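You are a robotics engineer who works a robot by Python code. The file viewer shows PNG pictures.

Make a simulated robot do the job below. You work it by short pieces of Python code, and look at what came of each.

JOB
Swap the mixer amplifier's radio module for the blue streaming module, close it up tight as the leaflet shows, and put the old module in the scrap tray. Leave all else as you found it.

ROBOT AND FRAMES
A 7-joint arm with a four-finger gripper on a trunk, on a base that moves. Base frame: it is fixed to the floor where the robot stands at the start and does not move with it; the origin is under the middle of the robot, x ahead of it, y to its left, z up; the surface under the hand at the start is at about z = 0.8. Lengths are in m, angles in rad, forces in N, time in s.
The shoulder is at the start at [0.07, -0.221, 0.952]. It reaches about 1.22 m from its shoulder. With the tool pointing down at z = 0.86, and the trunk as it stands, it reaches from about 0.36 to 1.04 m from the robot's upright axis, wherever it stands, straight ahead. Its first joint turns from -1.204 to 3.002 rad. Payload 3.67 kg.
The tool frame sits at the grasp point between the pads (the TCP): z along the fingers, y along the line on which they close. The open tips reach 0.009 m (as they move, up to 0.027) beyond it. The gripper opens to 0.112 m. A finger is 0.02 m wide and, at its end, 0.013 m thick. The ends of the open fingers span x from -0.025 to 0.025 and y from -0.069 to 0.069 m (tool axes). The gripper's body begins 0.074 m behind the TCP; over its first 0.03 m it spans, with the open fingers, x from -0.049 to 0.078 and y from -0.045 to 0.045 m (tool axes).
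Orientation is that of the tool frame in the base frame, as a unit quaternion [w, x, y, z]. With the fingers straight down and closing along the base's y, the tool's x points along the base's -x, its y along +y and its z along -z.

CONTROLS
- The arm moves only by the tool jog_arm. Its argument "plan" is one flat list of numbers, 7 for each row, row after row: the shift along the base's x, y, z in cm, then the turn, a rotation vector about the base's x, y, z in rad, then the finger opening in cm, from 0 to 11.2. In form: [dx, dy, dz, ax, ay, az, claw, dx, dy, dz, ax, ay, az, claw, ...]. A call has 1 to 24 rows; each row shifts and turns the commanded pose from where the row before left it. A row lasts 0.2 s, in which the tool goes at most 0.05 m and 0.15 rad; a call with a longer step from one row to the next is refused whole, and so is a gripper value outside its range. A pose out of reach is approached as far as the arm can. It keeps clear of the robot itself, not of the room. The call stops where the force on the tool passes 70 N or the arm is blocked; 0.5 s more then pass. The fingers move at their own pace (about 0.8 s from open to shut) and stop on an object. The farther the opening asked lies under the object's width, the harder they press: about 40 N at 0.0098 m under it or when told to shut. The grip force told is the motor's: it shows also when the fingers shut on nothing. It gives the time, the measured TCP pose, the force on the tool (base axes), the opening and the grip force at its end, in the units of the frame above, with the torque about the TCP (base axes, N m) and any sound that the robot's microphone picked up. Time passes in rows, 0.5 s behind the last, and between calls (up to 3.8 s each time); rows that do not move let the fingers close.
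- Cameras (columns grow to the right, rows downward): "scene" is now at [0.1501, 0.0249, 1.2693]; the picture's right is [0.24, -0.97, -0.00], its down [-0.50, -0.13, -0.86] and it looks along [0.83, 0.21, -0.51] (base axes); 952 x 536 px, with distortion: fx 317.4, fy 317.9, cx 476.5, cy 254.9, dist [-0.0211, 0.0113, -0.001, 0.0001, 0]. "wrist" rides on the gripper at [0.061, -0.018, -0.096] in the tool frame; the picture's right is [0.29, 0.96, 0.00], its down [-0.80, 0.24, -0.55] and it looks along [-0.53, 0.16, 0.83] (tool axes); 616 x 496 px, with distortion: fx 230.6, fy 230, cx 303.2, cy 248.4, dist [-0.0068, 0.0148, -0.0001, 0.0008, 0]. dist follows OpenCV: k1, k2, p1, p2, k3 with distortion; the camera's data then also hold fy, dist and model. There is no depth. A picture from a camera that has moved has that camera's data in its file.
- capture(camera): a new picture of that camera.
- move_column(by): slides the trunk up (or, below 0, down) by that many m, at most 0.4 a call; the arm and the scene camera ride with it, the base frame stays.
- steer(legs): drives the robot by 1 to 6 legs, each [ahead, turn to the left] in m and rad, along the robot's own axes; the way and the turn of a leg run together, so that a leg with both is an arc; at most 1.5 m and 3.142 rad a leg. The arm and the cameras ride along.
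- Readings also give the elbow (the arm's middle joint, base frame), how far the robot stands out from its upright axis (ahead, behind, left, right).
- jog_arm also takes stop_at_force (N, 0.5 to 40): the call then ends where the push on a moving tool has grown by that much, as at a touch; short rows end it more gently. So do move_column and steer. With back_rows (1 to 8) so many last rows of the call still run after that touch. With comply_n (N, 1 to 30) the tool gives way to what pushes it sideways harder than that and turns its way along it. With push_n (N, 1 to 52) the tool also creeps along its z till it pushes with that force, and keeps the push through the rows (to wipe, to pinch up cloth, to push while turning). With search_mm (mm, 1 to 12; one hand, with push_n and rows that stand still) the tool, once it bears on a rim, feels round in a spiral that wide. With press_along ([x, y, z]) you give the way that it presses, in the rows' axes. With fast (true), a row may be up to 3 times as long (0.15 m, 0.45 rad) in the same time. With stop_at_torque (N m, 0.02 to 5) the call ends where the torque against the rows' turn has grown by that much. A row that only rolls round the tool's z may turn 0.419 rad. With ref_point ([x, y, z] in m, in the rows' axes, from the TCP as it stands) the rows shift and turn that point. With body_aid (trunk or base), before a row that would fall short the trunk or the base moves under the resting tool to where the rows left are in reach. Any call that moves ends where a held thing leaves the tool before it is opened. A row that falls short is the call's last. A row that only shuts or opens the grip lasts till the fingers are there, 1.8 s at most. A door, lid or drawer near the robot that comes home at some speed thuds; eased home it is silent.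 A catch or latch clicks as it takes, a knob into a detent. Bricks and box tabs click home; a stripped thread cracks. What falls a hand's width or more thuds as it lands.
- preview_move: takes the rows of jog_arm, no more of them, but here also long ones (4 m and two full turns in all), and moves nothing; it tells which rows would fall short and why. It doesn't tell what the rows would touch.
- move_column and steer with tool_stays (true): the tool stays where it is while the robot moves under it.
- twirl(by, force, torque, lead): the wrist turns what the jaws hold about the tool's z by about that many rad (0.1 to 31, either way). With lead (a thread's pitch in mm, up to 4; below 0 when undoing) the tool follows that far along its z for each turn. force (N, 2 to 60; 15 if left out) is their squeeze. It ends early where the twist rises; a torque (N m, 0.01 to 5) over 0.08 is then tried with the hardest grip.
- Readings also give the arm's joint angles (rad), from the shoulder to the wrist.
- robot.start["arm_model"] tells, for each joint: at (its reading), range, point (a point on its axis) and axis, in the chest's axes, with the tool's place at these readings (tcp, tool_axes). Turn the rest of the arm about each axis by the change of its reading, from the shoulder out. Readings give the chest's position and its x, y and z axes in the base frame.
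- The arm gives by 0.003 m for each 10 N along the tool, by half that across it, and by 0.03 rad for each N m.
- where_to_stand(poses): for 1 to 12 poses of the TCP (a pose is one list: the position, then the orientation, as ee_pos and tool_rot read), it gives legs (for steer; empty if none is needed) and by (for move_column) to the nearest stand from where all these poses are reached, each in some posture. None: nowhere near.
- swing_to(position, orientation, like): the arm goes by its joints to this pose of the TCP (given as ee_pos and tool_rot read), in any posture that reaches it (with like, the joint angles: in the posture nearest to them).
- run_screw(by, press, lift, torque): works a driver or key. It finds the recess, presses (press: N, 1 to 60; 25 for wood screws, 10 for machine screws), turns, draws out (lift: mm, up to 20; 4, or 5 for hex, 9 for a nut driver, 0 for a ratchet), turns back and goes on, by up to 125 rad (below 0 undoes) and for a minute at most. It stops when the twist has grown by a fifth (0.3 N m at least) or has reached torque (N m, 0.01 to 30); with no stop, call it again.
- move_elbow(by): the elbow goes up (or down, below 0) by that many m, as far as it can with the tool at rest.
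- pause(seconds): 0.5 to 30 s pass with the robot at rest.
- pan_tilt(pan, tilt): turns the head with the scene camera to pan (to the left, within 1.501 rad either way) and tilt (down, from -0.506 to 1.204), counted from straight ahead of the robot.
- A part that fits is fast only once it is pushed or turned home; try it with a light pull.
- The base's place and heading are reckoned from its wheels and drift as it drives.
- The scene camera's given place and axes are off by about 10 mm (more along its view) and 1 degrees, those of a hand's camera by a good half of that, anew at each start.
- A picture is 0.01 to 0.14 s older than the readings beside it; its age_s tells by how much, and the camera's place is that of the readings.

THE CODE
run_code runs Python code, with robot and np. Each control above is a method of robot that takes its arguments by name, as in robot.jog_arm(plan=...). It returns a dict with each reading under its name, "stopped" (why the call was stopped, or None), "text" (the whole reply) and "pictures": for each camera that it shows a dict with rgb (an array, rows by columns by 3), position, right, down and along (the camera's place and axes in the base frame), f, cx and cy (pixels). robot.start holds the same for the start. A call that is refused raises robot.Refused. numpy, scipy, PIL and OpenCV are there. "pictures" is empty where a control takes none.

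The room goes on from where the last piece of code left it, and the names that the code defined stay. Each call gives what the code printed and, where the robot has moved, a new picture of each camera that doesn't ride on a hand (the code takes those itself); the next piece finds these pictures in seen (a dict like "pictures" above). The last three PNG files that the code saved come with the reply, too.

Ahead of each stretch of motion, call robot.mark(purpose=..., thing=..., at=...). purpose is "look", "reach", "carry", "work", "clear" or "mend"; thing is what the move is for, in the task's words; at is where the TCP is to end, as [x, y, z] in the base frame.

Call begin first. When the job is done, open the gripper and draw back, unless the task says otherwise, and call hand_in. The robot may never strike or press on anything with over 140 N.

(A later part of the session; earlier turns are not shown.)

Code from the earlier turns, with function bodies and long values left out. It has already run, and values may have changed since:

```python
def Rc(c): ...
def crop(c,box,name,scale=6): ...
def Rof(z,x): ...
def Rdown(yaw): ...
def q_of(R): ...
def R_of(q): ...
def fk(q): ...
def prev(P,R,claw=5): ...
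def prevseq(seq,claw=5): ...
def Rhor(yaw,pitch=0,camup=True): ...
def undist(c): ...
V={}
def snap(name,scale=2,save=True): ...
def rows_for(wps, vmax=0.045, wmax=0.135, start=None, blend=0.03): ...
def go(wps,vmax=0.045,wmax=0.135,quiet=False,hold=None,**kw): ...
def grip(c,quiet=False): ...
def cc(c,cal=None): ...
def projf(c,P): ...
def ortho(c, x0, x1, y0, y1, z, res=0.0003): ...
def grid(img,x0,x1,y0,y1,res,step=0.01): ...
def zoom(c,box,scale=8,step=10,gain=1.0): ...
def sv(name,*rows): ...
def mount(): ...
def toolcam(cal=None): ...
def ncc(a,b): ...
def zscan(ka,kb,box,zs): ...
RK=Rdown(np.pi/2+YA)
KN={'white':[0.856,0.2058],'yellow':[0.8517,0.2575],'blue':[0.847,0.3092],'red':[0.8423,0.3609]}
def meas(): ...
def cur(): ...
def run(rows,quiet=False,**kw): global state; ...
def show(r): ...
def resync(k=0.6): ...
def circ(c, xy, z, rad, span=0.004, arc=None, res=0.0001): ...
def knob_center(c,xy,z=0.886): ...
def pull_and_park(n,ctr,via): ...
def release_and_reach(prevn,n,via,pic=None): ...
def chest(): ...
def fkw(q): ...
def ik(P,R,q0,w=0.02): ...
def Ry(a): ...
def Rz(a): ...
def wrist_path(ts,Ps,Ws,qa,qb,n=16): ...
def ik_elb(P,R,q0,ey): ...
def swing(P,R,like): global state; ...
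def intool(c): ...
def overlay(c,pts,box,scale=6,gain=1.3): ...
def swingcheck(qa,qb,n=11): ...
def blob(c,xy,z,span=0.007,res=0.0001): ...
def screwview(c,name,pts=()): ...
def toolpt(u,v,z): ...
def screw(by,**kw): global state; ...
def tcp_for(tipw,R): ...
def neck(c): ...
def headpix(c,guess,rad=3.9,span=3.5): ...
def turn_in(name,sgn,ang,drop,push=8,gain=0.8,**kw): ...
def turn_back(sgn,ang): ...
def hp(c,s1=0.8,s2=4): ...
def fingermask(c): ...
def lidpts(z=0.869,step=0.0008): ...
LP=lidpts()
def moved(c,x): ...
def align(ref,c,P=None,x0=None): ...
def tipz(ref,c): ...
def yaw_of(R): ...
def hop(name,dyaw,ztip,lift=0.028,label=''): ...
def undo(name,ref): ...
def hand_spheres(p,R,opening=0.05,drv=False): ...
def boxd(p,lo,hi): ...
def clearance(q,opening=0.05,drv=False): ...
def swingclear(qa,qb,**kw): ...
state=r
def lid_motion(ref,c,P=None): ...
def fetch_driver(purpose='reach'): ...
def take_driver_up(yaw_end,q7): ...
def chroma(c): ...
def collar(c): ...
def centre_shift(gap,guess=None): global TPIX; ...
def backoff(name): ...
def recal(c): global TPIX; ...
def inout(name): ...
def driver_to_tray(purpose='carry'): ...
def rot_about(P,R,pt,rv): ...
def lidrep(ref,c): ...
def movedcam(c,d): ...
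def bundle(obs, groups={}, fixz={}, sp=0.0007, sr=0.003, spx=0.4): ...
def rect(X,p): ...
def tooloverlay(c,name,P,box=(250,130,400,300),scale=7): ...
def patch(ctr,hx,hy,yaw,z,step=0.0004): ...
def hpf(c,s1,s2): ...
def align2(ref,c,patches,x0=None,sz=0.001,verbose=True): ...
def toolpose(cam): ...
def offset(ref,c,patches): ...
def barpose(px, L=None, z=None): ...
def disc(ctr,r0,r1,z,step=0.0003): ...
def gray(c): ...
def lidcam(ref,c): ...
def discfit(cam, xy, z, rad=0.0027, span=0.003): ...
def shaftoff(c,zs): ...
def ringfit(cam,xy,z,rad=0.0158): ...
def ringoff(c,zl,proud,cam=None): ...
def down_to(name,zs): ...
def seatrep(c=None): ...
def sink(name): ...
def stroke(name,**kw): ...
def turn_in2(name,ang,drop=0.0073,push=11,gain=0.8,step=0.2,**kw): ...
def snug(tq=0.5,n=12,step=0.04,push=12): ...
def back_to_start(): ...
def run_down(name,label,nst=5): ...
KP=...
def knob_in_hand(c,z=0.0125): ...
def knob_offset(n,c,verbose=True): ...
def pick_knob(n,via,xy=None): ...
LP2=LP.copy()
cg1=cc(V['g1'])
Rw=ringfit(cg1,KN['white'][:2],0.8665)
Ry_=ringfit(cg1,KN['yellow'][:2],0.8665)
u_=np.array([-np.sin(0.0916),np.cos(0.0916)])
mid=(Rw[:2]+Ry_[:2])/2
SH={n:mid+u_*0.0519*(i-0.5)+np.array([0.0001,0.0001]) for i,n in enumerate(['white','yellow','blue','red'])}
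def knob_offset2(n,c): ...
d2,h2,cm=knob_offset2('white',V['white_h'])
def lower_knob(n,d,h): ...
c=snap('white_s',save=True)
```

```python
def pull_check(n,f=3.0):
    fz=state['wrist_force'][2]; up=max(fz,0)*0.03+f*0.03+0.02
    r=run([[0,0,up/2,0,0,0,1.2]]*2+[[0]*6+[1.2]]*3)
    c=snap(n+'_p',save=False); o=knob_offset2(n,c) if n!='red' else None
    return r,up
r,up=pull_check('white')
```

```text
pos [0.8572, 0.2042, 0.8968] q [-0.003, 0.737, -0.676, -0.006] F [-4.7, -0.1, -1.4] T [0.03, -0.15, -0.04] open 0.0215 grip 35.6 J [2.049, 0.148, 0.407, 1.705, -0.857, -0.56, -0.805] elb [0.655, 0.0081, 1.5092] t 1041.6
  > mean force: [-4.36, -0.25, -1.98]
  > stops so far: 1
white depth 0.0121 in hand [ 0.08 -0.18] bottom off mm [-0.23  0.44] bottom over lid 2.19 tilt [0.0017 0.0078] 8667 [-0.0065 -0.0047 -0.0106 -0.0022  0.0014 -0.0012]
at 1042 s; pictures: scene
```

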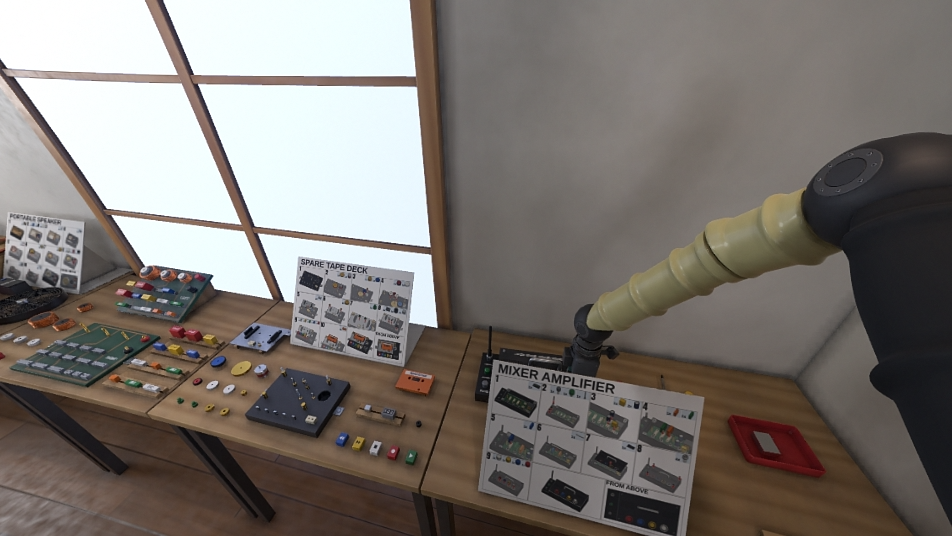

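```python
def release_and_next(n,nxt,via):
    P0,R0=cur(); f=np.array(state['wrist_force'])
    robot.mark(purpose='clear',thing=n+' knob',at=[float(x) for x in P0+np.array([0,0,0.035])])
    r=run([[f[0]*0.015,f[1]*0.015,f[2]*0.03,0,0,0,1.2],[0]*6+[3.4]],True)
    snap(n+'_r',save=False)
    if nxt is None: return
    robot.mark(purpose='reach',thing=nxt+' knob',at=list(KP[nxt])+[0.83])
    P0,R0=cur()
    r=go([(P0+np.array([0,0,0.03]),RK,3.8)]+[(np.array(v),RK,4.2) for v in via]+[(np.r_[KP[nxt],0.875],RK,4.2),(np.r_[KP[nxt],0.855],RK,4.2)])
release_and_next('white','yellow',[(0.868,0.15,0.937),(0.958,-0.09,0.905)])
d,h=pick_knob('yellow',[(0.958,-0.09,0.905),(0.872,0.14,0.94),(0.856,0.22,0.94)])
d2,h2,cm=knob_offset2('yellow',V['yellow_h'])
```

```text
pos [0.971, -0.1215, 0.8542] q [-0.001, 0.737, -0.675, 0.001] F [0.1, -0.4, 0.4] T [0.01, -0.03, -0.02] open 0.0417 grip 0.0 J [1.869, 0.552, 0.407, 1.295, -0.845, -0.77, -1.384] elb [0.6238, -0.189, 1.402] t 1045.0
  > stops so far: 1
pos [0.9702, -0.1189, 0.8274] q [-0.001, 0.737, -0.675, -0.001] F [-0.6, -0.7, -1.0] T [0.05, 0.02, 0.04] open 0.0224 grip 35.1 J [1.829, 0.541, 0.41, 1.272, -0.838, -0.747, -1.389] elb [0.6302, -0.1863, 1.3843] t 1046.7
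  > mean force: [0.22, 0.33, -0.34]
  > stops so far: 1
pos [0.852, 0.2563, 0.913] q [-0.001, 0.737, -0.676, -0.001] F [-0.8, 0.8, 0.1] T [0.0, 0.04, -0.01] open 0.0224 grip 34.8 J [2.066, 0.072, 0.44, 1.696, -0.826, -0.581, -0.754] elb [0.6539, 0.0494, 1.5216] t 1049.6
  > stops so far: 1
yellow in hand [ 1.8  -0.02] ref [2.39 0.53] bottom off mm [-0.46 -0.11] height over seat 12.49 tilt [-0.     0.005] 17358 [ 0.0021 -0.0019 -0.0117 -0.0012  0.0008 -0.001 ]
yellow depth 0.0158 in hand [-0.52  0.75] bottom off mm [-0.59  0.66] bottom over lid 15.16 tilt [-0.0056 -0.0018] 12505 [-0.0047  0.0037 -0.0086 -0.0007  0.0014 -0.0002]
at 1050 s; pictures: scene, yellow_h.png
```

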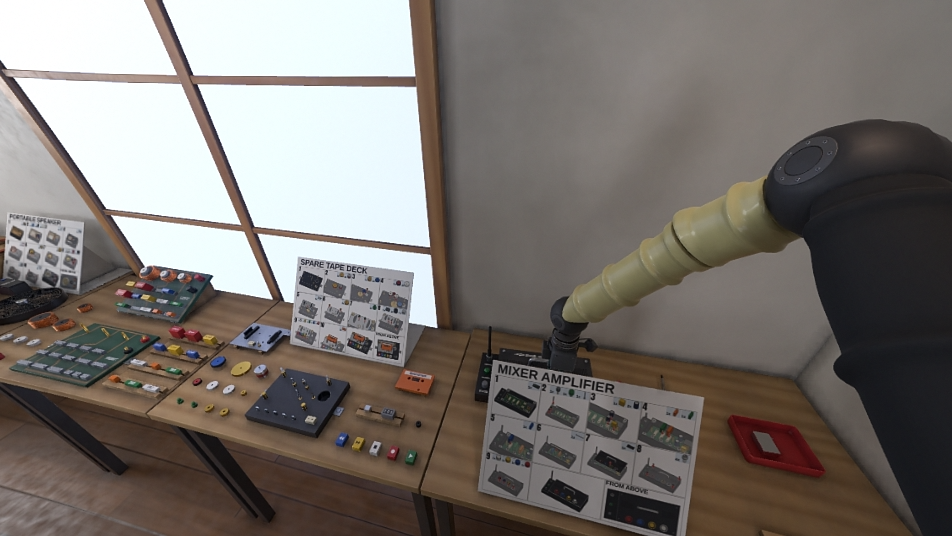

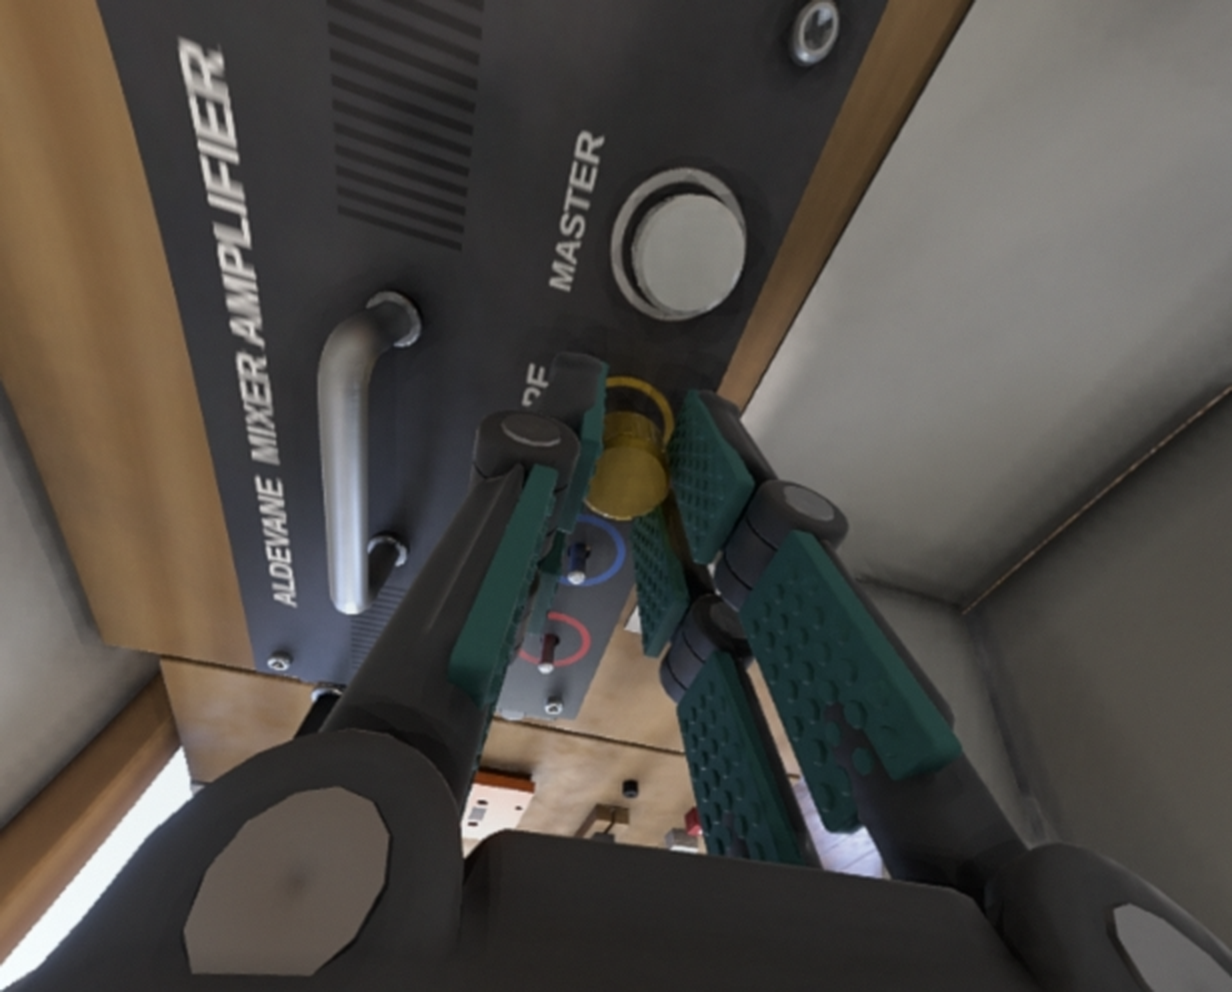

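```python
def knob_offset2(n,c,dep=0.0123):
    cm,x,cnt=align(V['g1'],c,LP2); pn,Rn=toolpose(cm); kh2=knob_in_hand(c,dep)
    bot=pn+Rn@np.r_[kh2,dep+0.016]
    print(n,'in hand',(kh2*1000).round(2),'bottom off mm',((bot[:2]-SH[n])*1000).round(2),'bottom over lid %.2f'%((bot[2]-0.8665)*1000),'tilt',Rn[:2,2].round(4),cnt,np.round(x,4))
    return SH[n]+np.array([-0.0004,0.0003])-bot[:2],bot[2]-0.8665,cm
d2,h2,cm=knob_offset2('yellow',V['yellow_h'])
for n in ('blue','red'): print(n,((discfit(cm,SH[n],0.8802,span=0.002)-SH[n])*1000).round(2))
print('white top',((circ(dict(V['yellow_h']),SH['white'],0.8852,0.0118)-SH['white'])*1000).round(2))
d2[1]-=0.0004
r,c=lower_knob('yellow',d2,h2)
d3,h3_,cm=knob_offset2('yellow',c)
```

```text
yellow in hand [ 1.96 -0.1 ] bottom off mm [ 0.47 -1.74] bottom over lid 18.63 tilt [-0.0056 -0.0018] 12505 [-0.0047  0.0037 -0.0086 -0.0007  0.0014 -0.0002]
blue [0.11 0.9 ]
red [0.28 1.17]
white top [ 0.8 -1.2]
pos [0.8513, 0.2583, 0.9084] q [-0.001, 0.737, -0.676, -0.001] F [0.7, -1.0, -1.1] T [-0.02, -0.02, 0.01] open 0.0224 grip 35.3 J [2.061, 0.066, 0.436, 1.693, -0.826, -0.576, -0.75] elb [0.6562, 0.0503, 1.5172] t 1051.2
  > stops so far: 1
  > stopped in row 6: the force on the tool changed by as much as was asked; the commanded pose now lies on the row's line, as far along as the tool got
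yellow in hand [1.94 0.06] bottom off mm [-0.21  0.05] bottom over lid 14.53 tilt [-0.006  -0.0039] 11878 [-0.005   0.0062 -0.0093 -0.0004  0.0014  0.0021]
at 1051 s; pictures: scene, yellow_t.png
```

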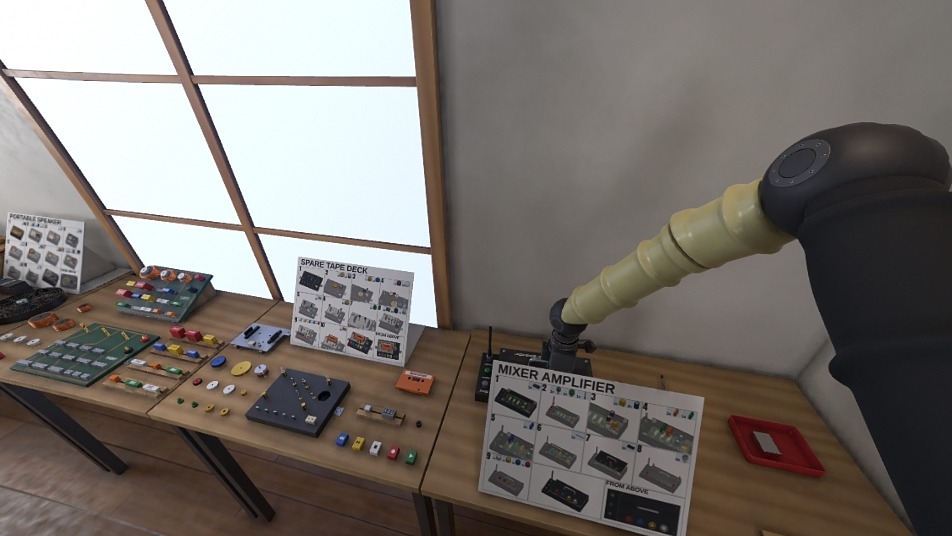

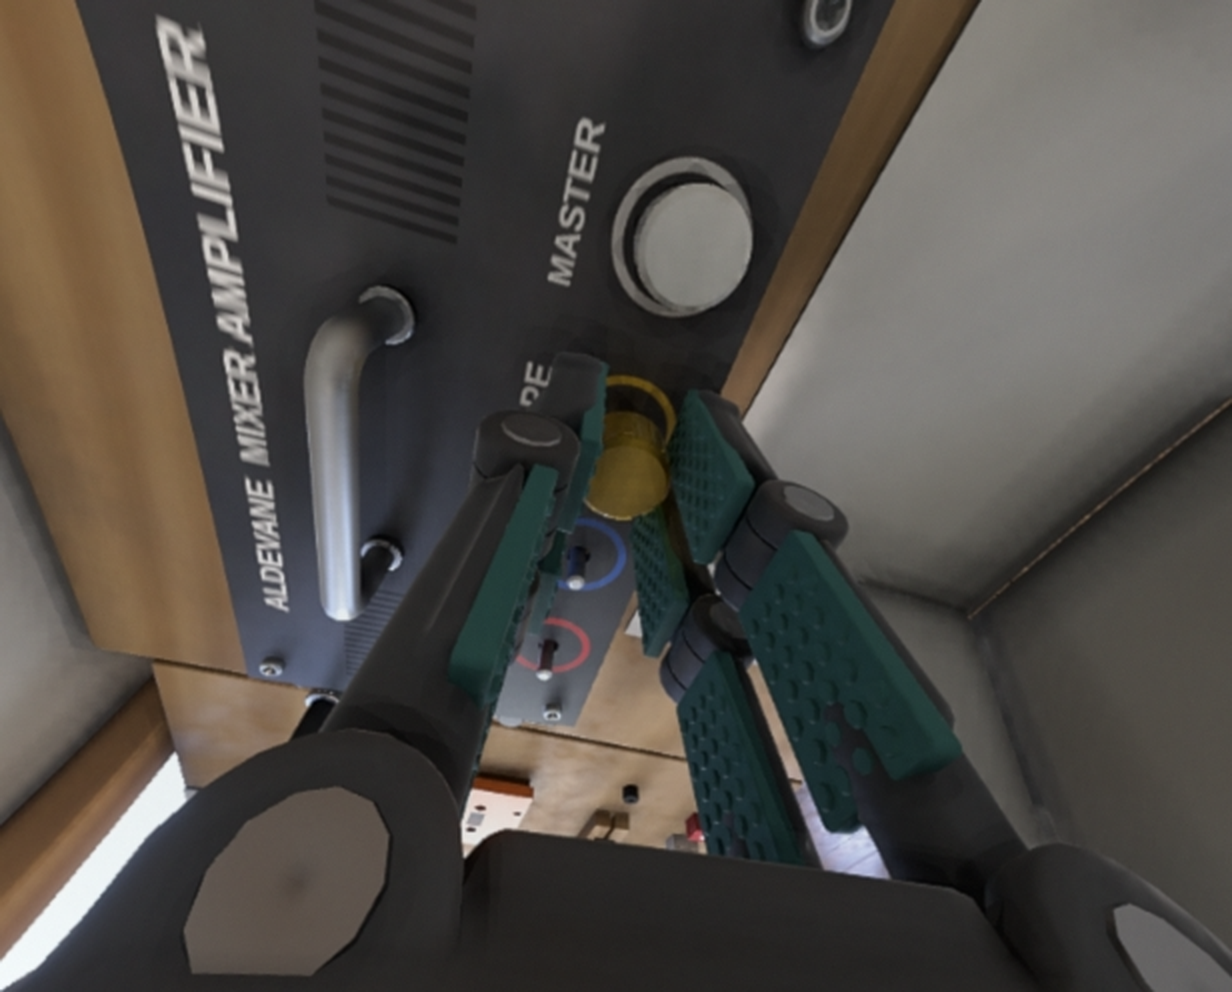

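```python
r=run([[0]*6+[1.2]]*4,push_n=20,search_mm=2)
c=snap('yellow_s',save=True)
o=knob_offset('yellow',c); o=knob_offset2('yellow',c)
```

```text
pos [0.8512, 0.2579, 0.8976] q [0.002, 0.737, -0.676, 0.006] F [-2.3, -1.3, 3.9] T [-0.08, 0.01, -0.05] open 0.0221 grip 33.5 J [2.049, 0.045, 0.419, 1.686, -0.831, -0.559, -0.738] elb [0.6602, 0.0628, 1.5109] t 1054.7
  > mean force: [1.19, -2.18, 6.32]
  > the tool went since the first touch: [0.0, -0.0008, -0.0017]
  > heard: snap
  > stops so far: 1
  > stopped in row 4: it sank and bears again, or is held from two sides; the commanded pose is now the measured one
yellow in hand [0.43 0.25] ref [2.39 0.53] bottom off mm [-0.95  1.99] height over seat -4.40 tilt [ 0.0189 -0.0099] 17257 [ 0.0018 -0.0113 -0.0104 -0.002   0.0006 -0.0014]
yellow in hand [0.58 0.19] bottom off mm [-0.21  0.38] bottom over lid 1.74 tilt [ 0.0111 -0.0168] 11368 [-0.0052 -0.0035 -0.0083 -0.0014  0.0013 -0.0006]
at 1055 s; pictures: scene, yellow_s.png
```

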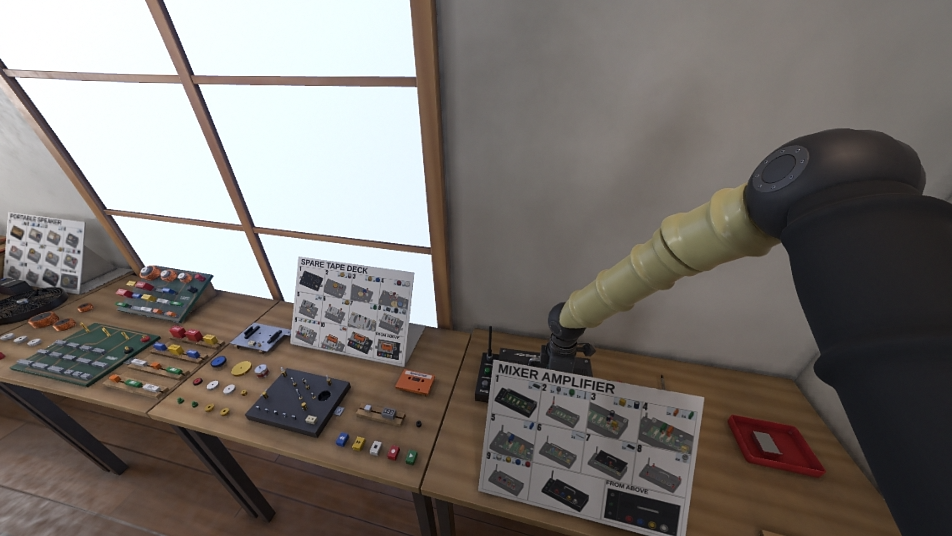

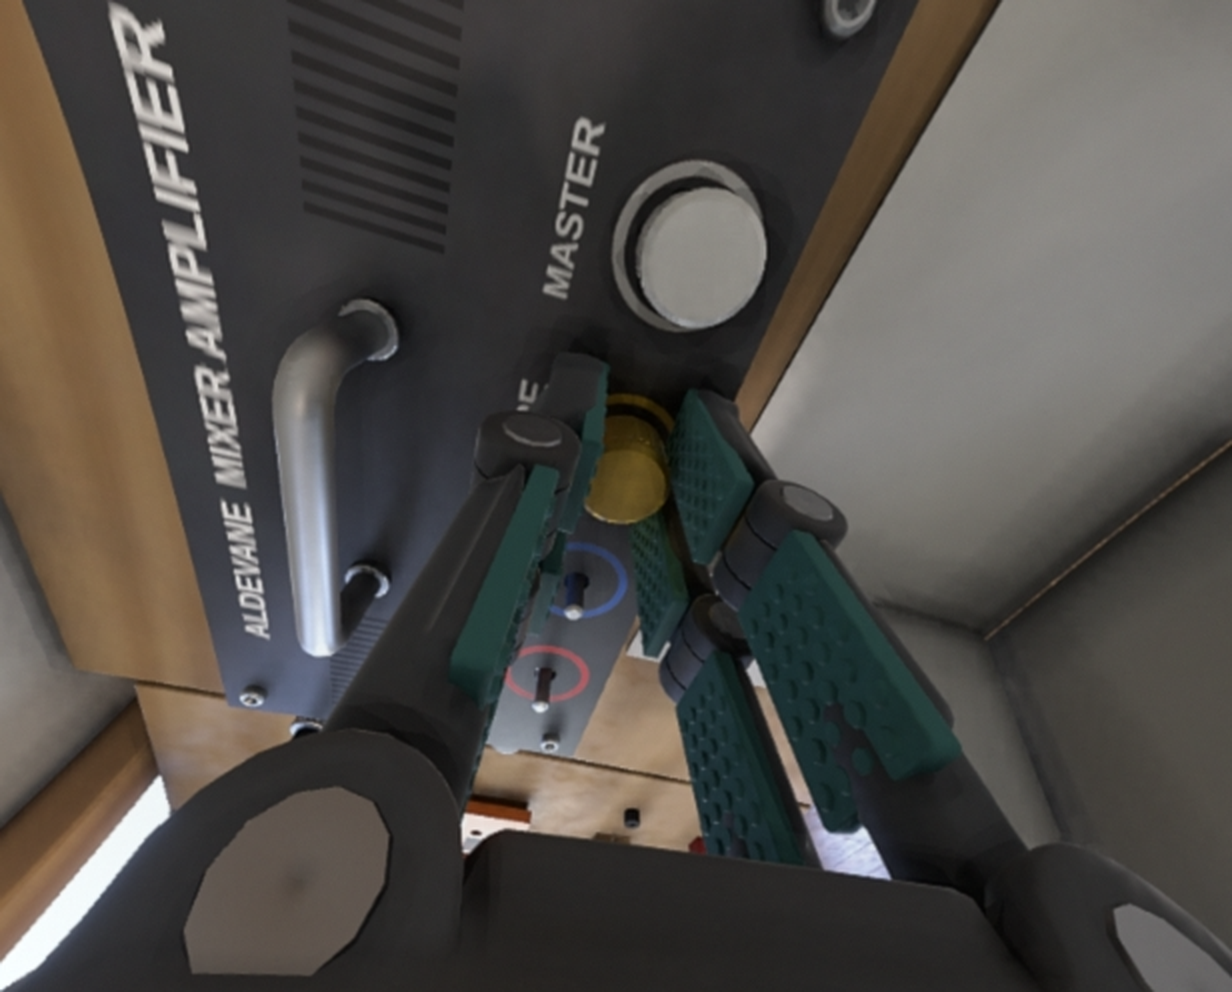

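```python
import inspect
print(KP, KN, SH)
print(cur())
```

```text
{'white': array([ 0.8982, -0.1265]), 'yellow': array([ 0.97  , -0.1204]), 'blue': array([0.8863, 0.061 ]), 'red': array([0.9575, 0.0666])} {'white': [0.856, 0.2058], 'yellow': [0.8517, 0.2575], 'blue': [0.847, 0.3092], 'red': [0.8423, 0.3609]} {'white': array([0.8561, 0.2062]), 'yellow': array([0.8513, 0.2579]), 'blue': array([0.8466, 0.3096]), 'red': array([0.8418, 0.3612])}
(array([0.8512, 0.2579, 0.8976]), array([[ 0.0861, -0.9963,  0.0061],
       [-0.9962, -0.0862, -0.0111],
       [ 0.0115, -0.0052, -0.9999]]))
at 1055 s; pictures: none, as the robot has not moved
```

```python
print(state['wrist_force'])
robot.mark(purpose='work',thing='yellow knob',at=[0.8512,0.2579,0.8995])
r,up=pull_check('yellow'); print(up)
```

```text
[-2.3, -1.3, 3.9]
pos [0.8512, 0.2579, 0.8976] q [0.002, 0.737, -0.676, 0.005] F [-2.7, 0.0, -3.8] T [-0.04, 0.02, -0.03] open 0.0221 grip 33.3 J [2.049, 0.047, 0.419, 1.688, -0.831, -0.559, -0.738] elb [0.6602, 0.0628, 1.5109] t 1055.7
  > mean force: [-3.03, -0.32, -3.67]
  > stops so far: 1
yellow in hand [0.59 0.2 ] bottom off mm [-0.19  0.32] bottom over lid 1.93 tilt [ 0.0075 -0.0131] 11354 [-0.0028 -0.0012 -0.0075 -0.0011  0.0009 -0.0006]
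0.22699999999999998
at 1056 s; pictures: scene
```

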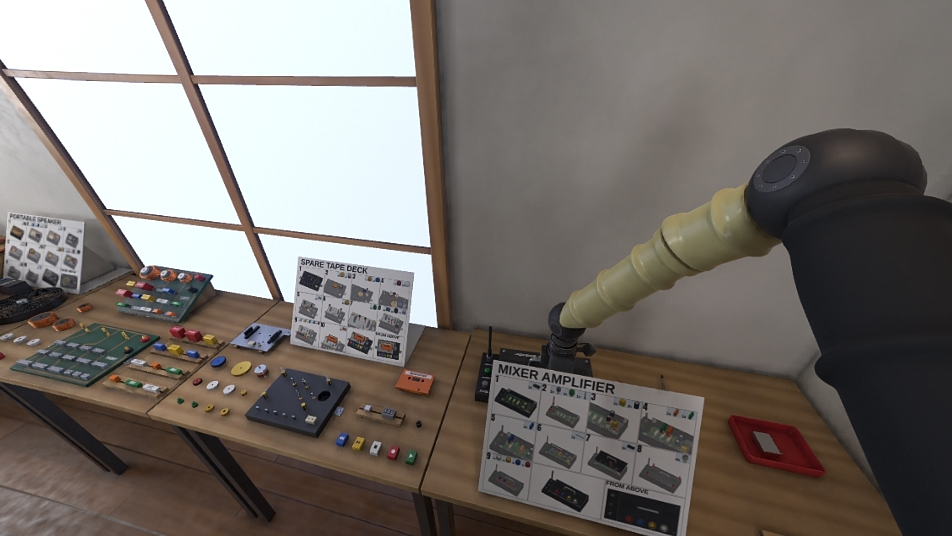

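```python
release_and_next('yellow','blue',[(0.858,0.20,0.94),(0.88,0.10,0.92)])
c=snap('blue_a')
print(knob_center(c,KP['blue'],0.817))
```

```text
pos [0.8872, 0.0612, 0.8536] q [-0.002, 0.738, -0.675, 0.001] F [1.0, 0.7, -0.5] T [0.05, 0.01, 0.01] open 0.0418 grip 0.1 J [1.983, 0.321, 0.321, 1.627, -0.89, -0.553, -1.004] elb [0.6528, -0.0812, 1.47] t 1058.6
  > stops so far: 1
[0.8875 0.0612]
at 1059 s; pictures: scene, blue_a.png
```

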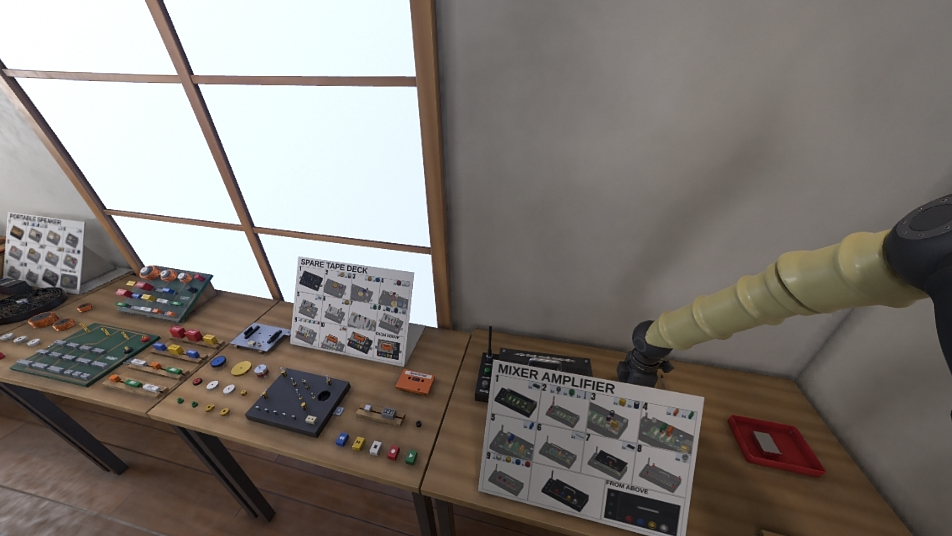

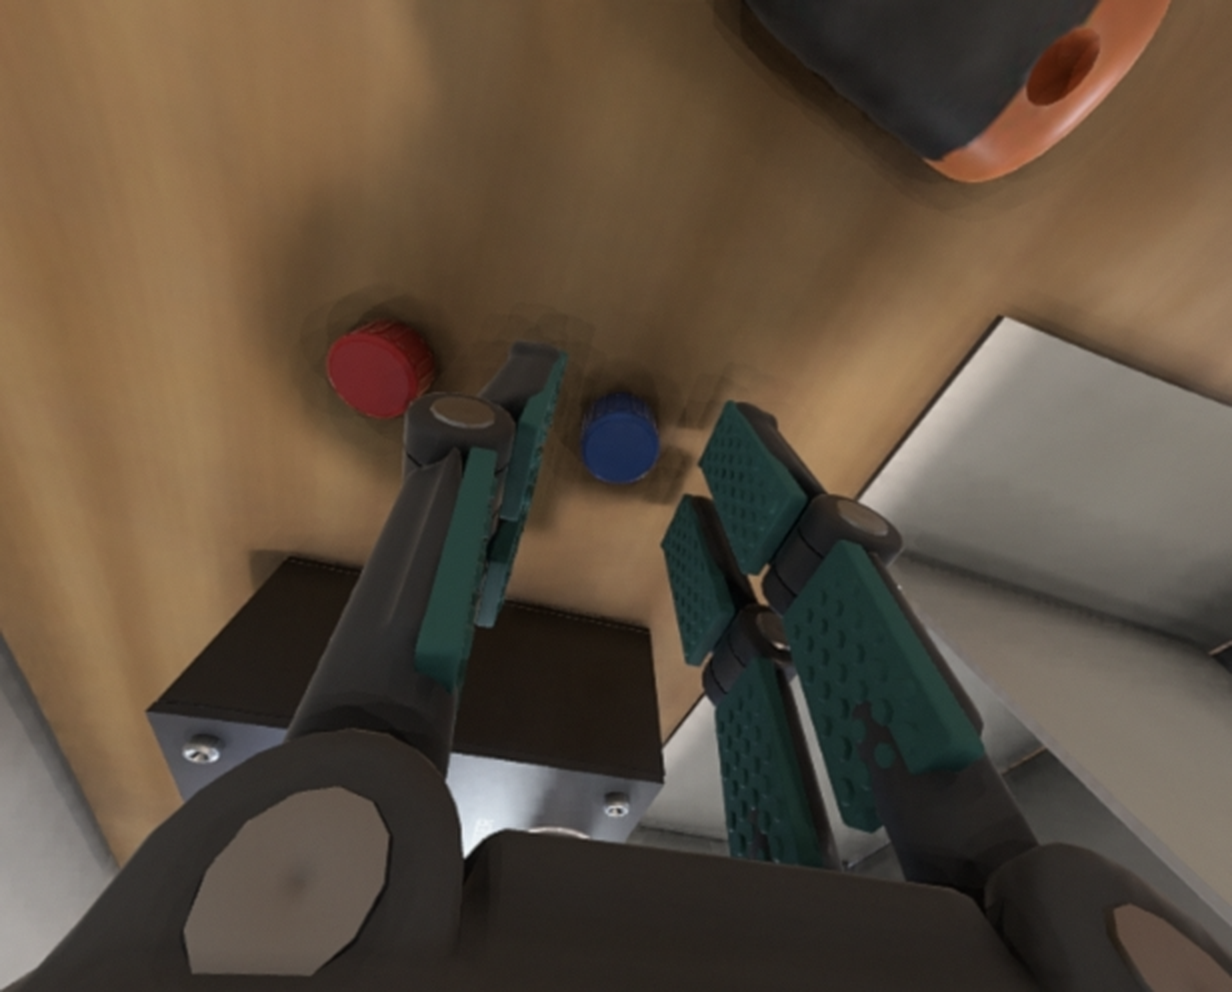

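```python
o=pick_knob('blue',[(0.88,0.09,0.905),(0.868,0.14,0.94),(0.850,0.27,0.94)])
d2,h2,cm=knob_offset2('blue',V['blue_h']); print(o,d2,h2)
```

```text
pos [0.887, 0.0618, 0.8278] q [-0.001, 0.737, -0.675, 0.0] F [-0.1, 0.1, -0.6] T [0.01, 0.02, 0.0] open 0.0218 grip 35.7 J [1.941, 0.316, 0.325, 1.6, -0.902, -0.538, -0.998] elb [0.6643, -0.0781, 1.4491] t 1060.4
  > mean force: [0.19, 0.11, -0.18]
  > stops so far: 1
pos [0.8481, 0.3088, 0.9122] q [-0.001, 0.737, -0.675, 0.0] F [0.1, -0.5, 0.6] T [0.01, 0.04, 0.01] open 0.0218 grip 35.8 J [2.056, -0.007, 0.468, 1.662, -0.787, -0.59, -0.717] elb [0.6553, 0.0913, 1.517] t 1062.6
  > stops so far: 1
blue in hand [-1.78 -0.13] ref [ 1.  -0.2] bottom off mm [1.21 3.01] height over seat 12.66 tilt [0.0034 0.0019] 14792 [-0.0005 -0.0039 -0.0085 -0.0001  0.     -0.0003]
blue in hand [-1.66 -0.22] bottom off mm [1.85 2.54] bottom over lid 18.16 tilt [-0.0104  0.0034] 6240 [ 0.001   0.0099 -0.0079  0.001   0.0001  0.0015]
(array([-0.0012, -0.003 ]), np.float64(0.012659361736907515)) [-0.0023 -0.0022] 0.0181622974779716
at 1063 s; pictures: scene, blue_h.png
```

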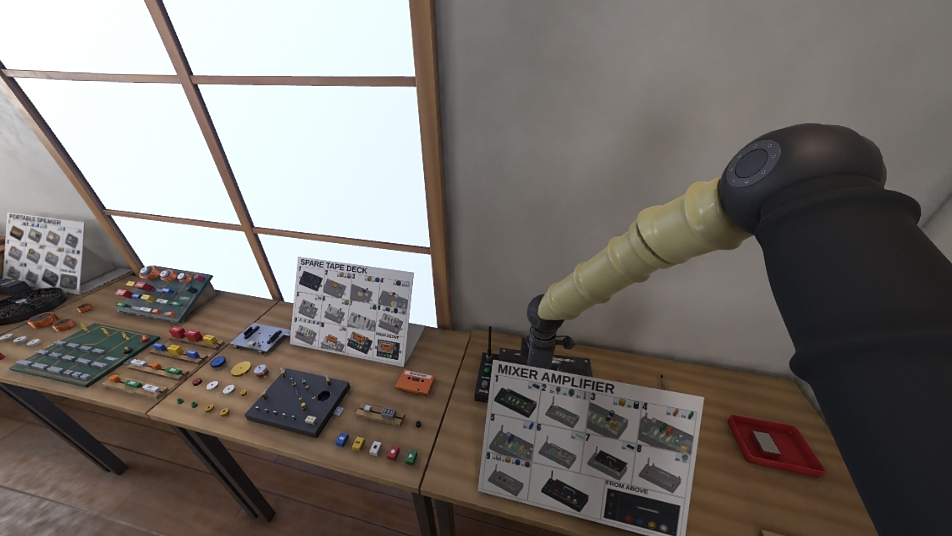

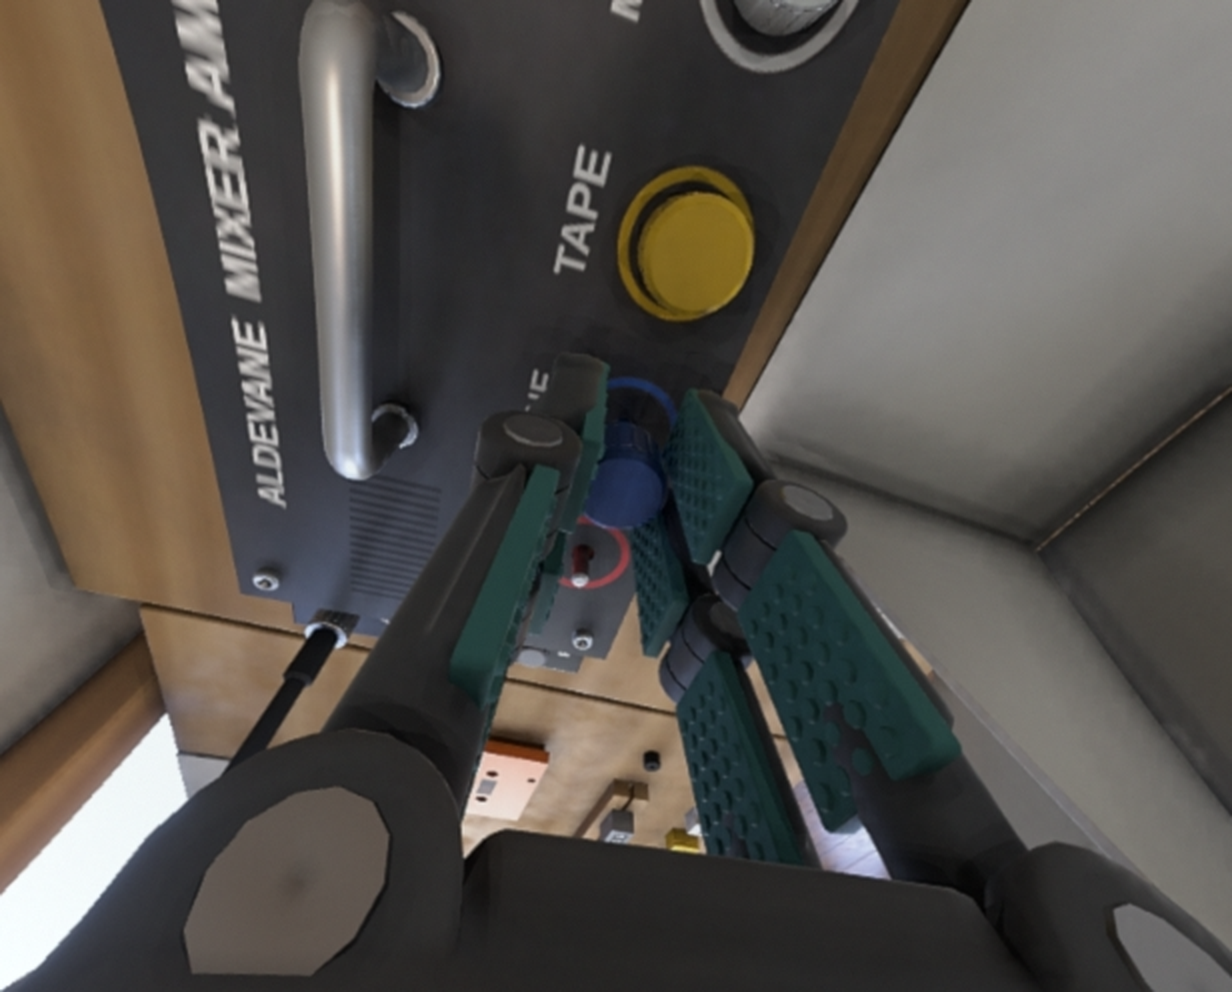

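```python
r,c=lower_knob('blue',np.array([-0.0018,-0.0022]),0.0175)
print(knob_offset2('blue',c)[:2]); print(knob_offset('blue',c))
```

```text
pos [0.8462, 0.3066, 0.9078] q [-0.001, 0.737, -0.675, 0.0] F [0.4, 2.3, -0.2] T [0.03, -0.01, 0.02] open 0.0218 grip 35.8 J [2.054, -0.007, 0.461, 1.665, -0.791, -0.579, -0.717] elb [0.6539, 0.0904, 1.5125] t 1064.5
  > stops so far: 1
  > stopped in row 7: the force on the tool changed by as much as was asked; the commanded pose now lies on the row's line, as far along as the tool got
blue in hand [-1.59  0.02] bottom off mm [0.14 0.34] bottom over lid 14.05 tilt [-0.0094  0.0001] 6357 [-0.0031  0.012  -0.0084  0.0008  0.0011  0.0027]
(array([-0.0005, -0.    ]), np.float64(0.014048822104055003))
blue in hand [-1.72  0.07] ref [ 1.  -0.2] bottom off mm [-0.29  0.89] height over seat 8.98 tilt [0.0017 0.0016] 14747 [-0.0015  0.001  -0.0095  0.0001  0.0007  0.0011]
(array([ 0.0003, -0.0009]), np.float64(0.008979426727411255))
at 1064 s; pictures: scene, blue_t.png
```

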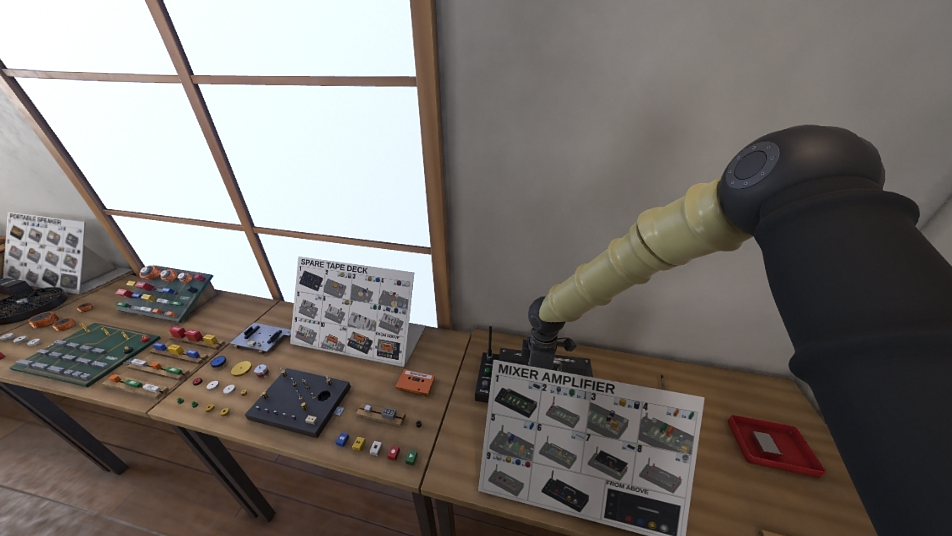

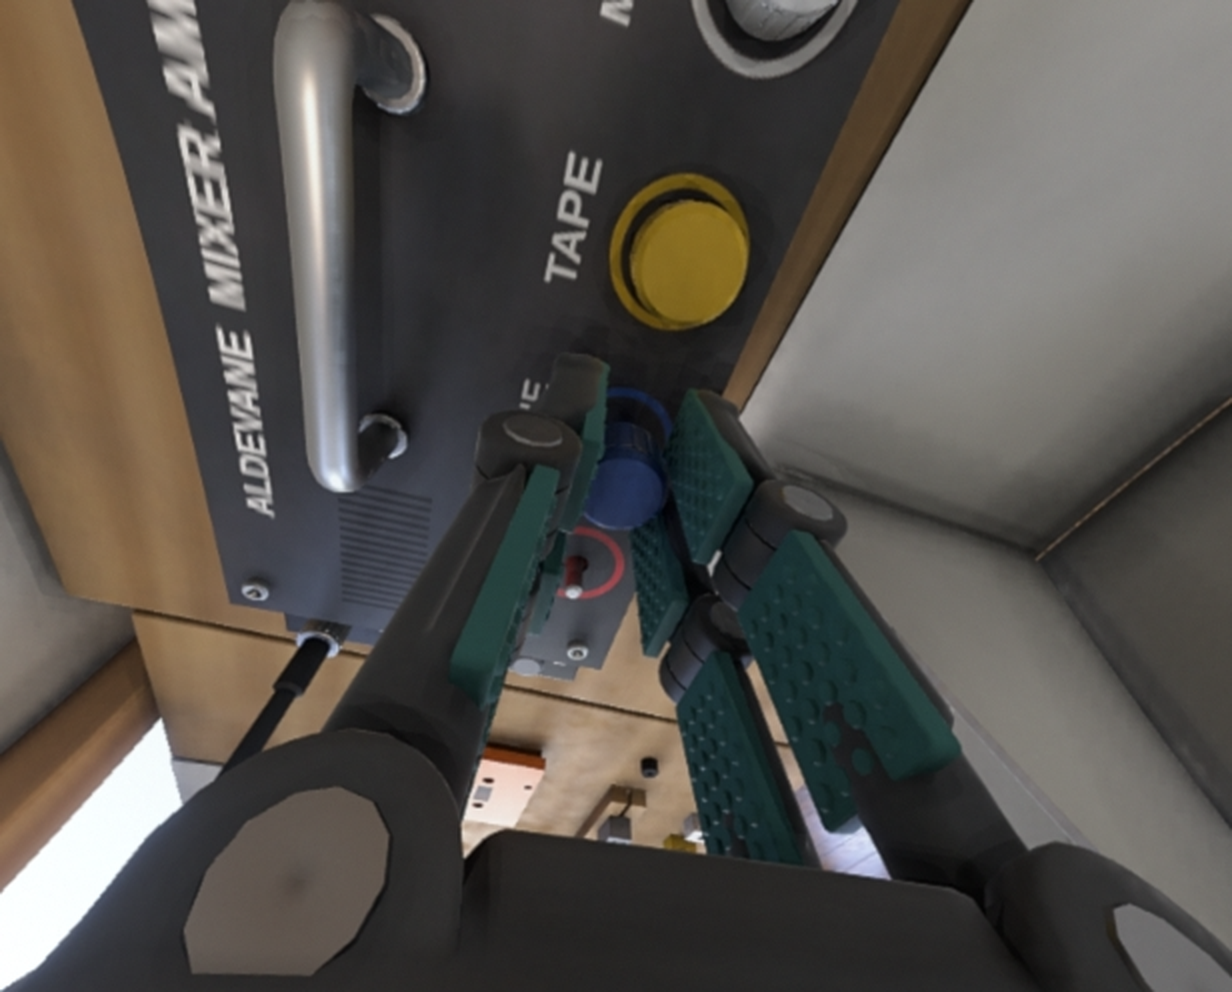

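```python
r=run([[0]*6+[1.2]]*4,push_n=20,search_mm=2)
c=snap('blue_s'); print(knob_offset2('blue',c)[:2]); print(knob_offset('blue',c))
```

```text
pos [0.8467, 0.3075, 0.8961] q [0.003, 0.738, -0.674, -0.002] F [-1.7, -0.4, 3.5] T [0.06, -0.03, 0.01] open 0.0218 grip 36.0 J [2.035, -0.014, 0.457, 1.649, -0.787, -0.583, -0.723] elb [0.6629, 0.097, 1.5063] t 1068.0
  > mean force: [1.64, 1.38, 5.81]
  > the tool went since the first touch: [0.0003, 0.0002, -0.0008]
  > heard: snap
  > stops so far: 1
  > stopped in row 4: it sank and bears again, or is held from two sides; the commanded pose is now the measured one
blue in hand [-1.57  0.08] bottom off mm [0.14 0.61] bottom over lid 1.65 tilt [-0.0049 -0.0086] 5972 [-0.0055 -0.0006 -0.0075 -0.0003  0.0012  0.0003]
(array([-0.0005, -0.0003]), np.float64(0.001652702000817352))
blue in hand [-1.71  0.11] ref [ 1.  -0.2] bottom off mm [-0.22  1.21] height over seat -2.22 tilt [ 0.0001 -0.0031] 14686 [-0.     -0.0056 -0.0088 -0.0002  0.0004 -0.0005]
(array([ 0.0002, -0.0012]), np.float64(-0.0022198384190050824))
at 1068 s; pictures: scene, blue_s.png
```

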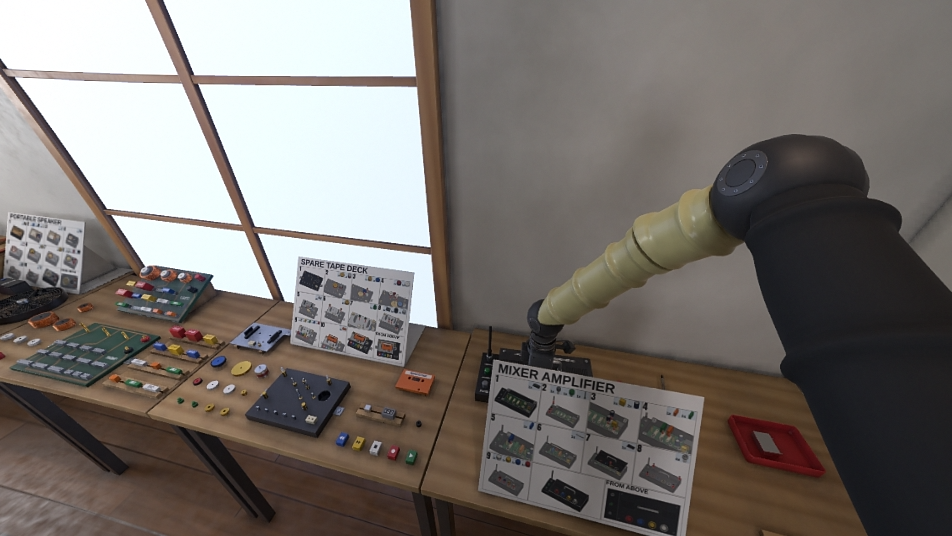

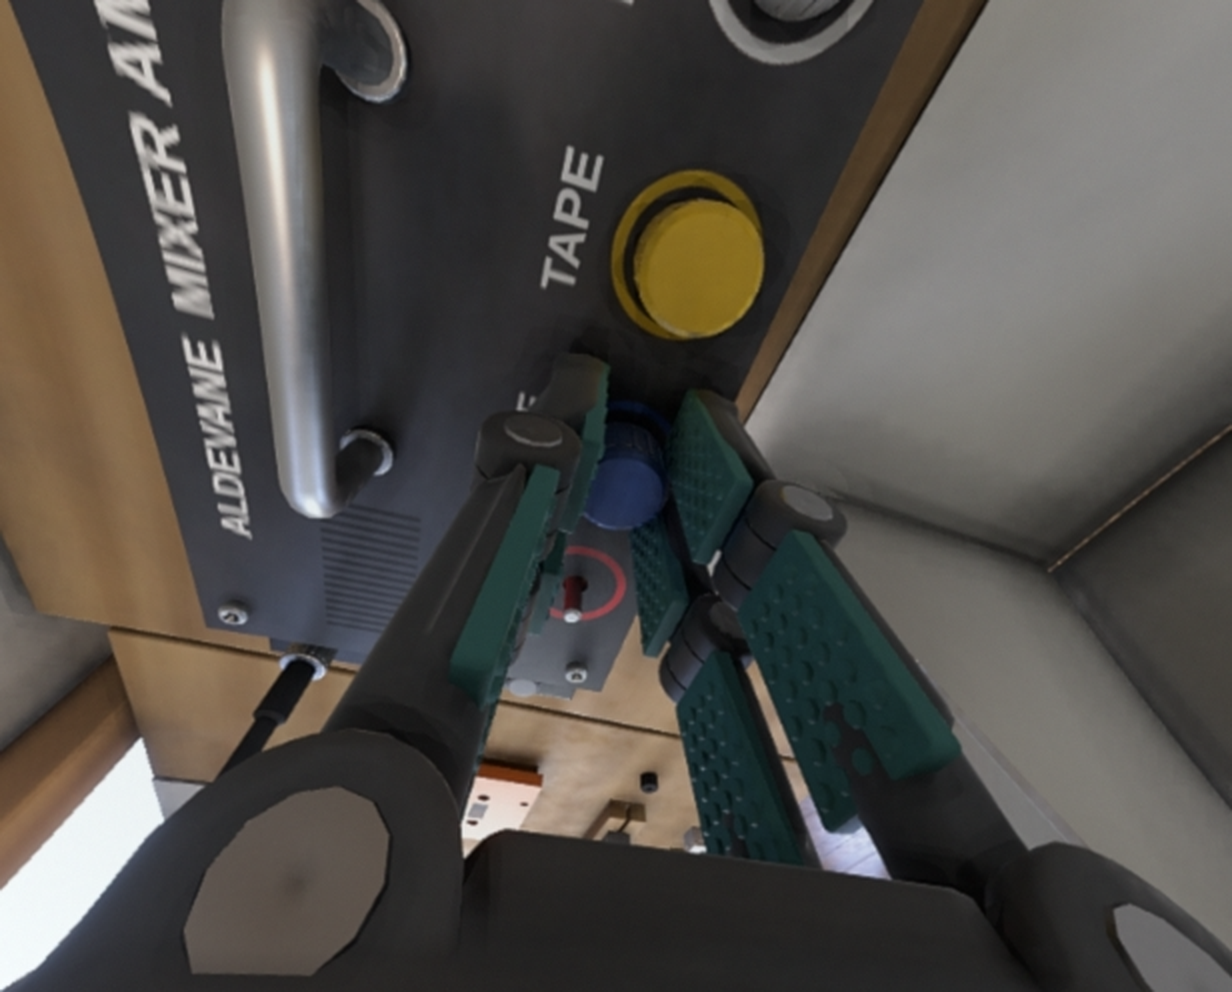

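```python
z0=state['ee_pos'][2]; pb=np.array(state['ee_pos'])
r,up=pull_check('blue')
print(up,state['ee_pos'][2]-z0,state['wrist_force'])
if state['wrist_force'][2]<-1.5 and state['ee_pos'][2]-z0<0.0012:
    release_and_next('blue','red',[(0.862,0.25,0.94),(0.93,0.12,0.93)])
    c=snap('red_a'); print(knob_center(c,KP['red'],0.817))
```

```text
pos [0.8468, 0.3074, 0.8961] q [0.003, 0.739, -0.674, -0.003] F [-2.8, 0.3, -1.8] T [0.1, 0.05, 0.03] open 0.0218 grip 35.4 J [2.033, -0.012, 0.457, 1.649, -0.787, -0.585, -0.726] elb [0.6607, 0.0936, 1.5024] t 1069.0
  > mean force: [-2.72, 0.36, -1.29]
  > stops so far: 1
blue in hand [-1.58  0.05] bottom off mm [0.14 0.63] bottom over lid 1.13 tilt [-0.0036 -0.0122] 6024 [-0.0094 -0.004  -0.0065 -0.001   0.0021  0.0004]
0.215 0.0 [-2.8, 0.3, -1.8]
pos [0.9587, 0.0657, 0.8546] q [0.001, 0.738, -0.675, 0.001] F [0.0, -0.8, -0.2] T [-0.01, -0.04, 0.01] open 0.0417 grip 0.1 J [1.895, 0.318, 0.408, 1.408, -0.824, -0.695, -1.122] elb [0.6679, -0.0781, 1.429] t 1072.0
  > stops so far: 1
[0.9583 0.0678]
at 1072 s; pictures: scene, red_a.png
```

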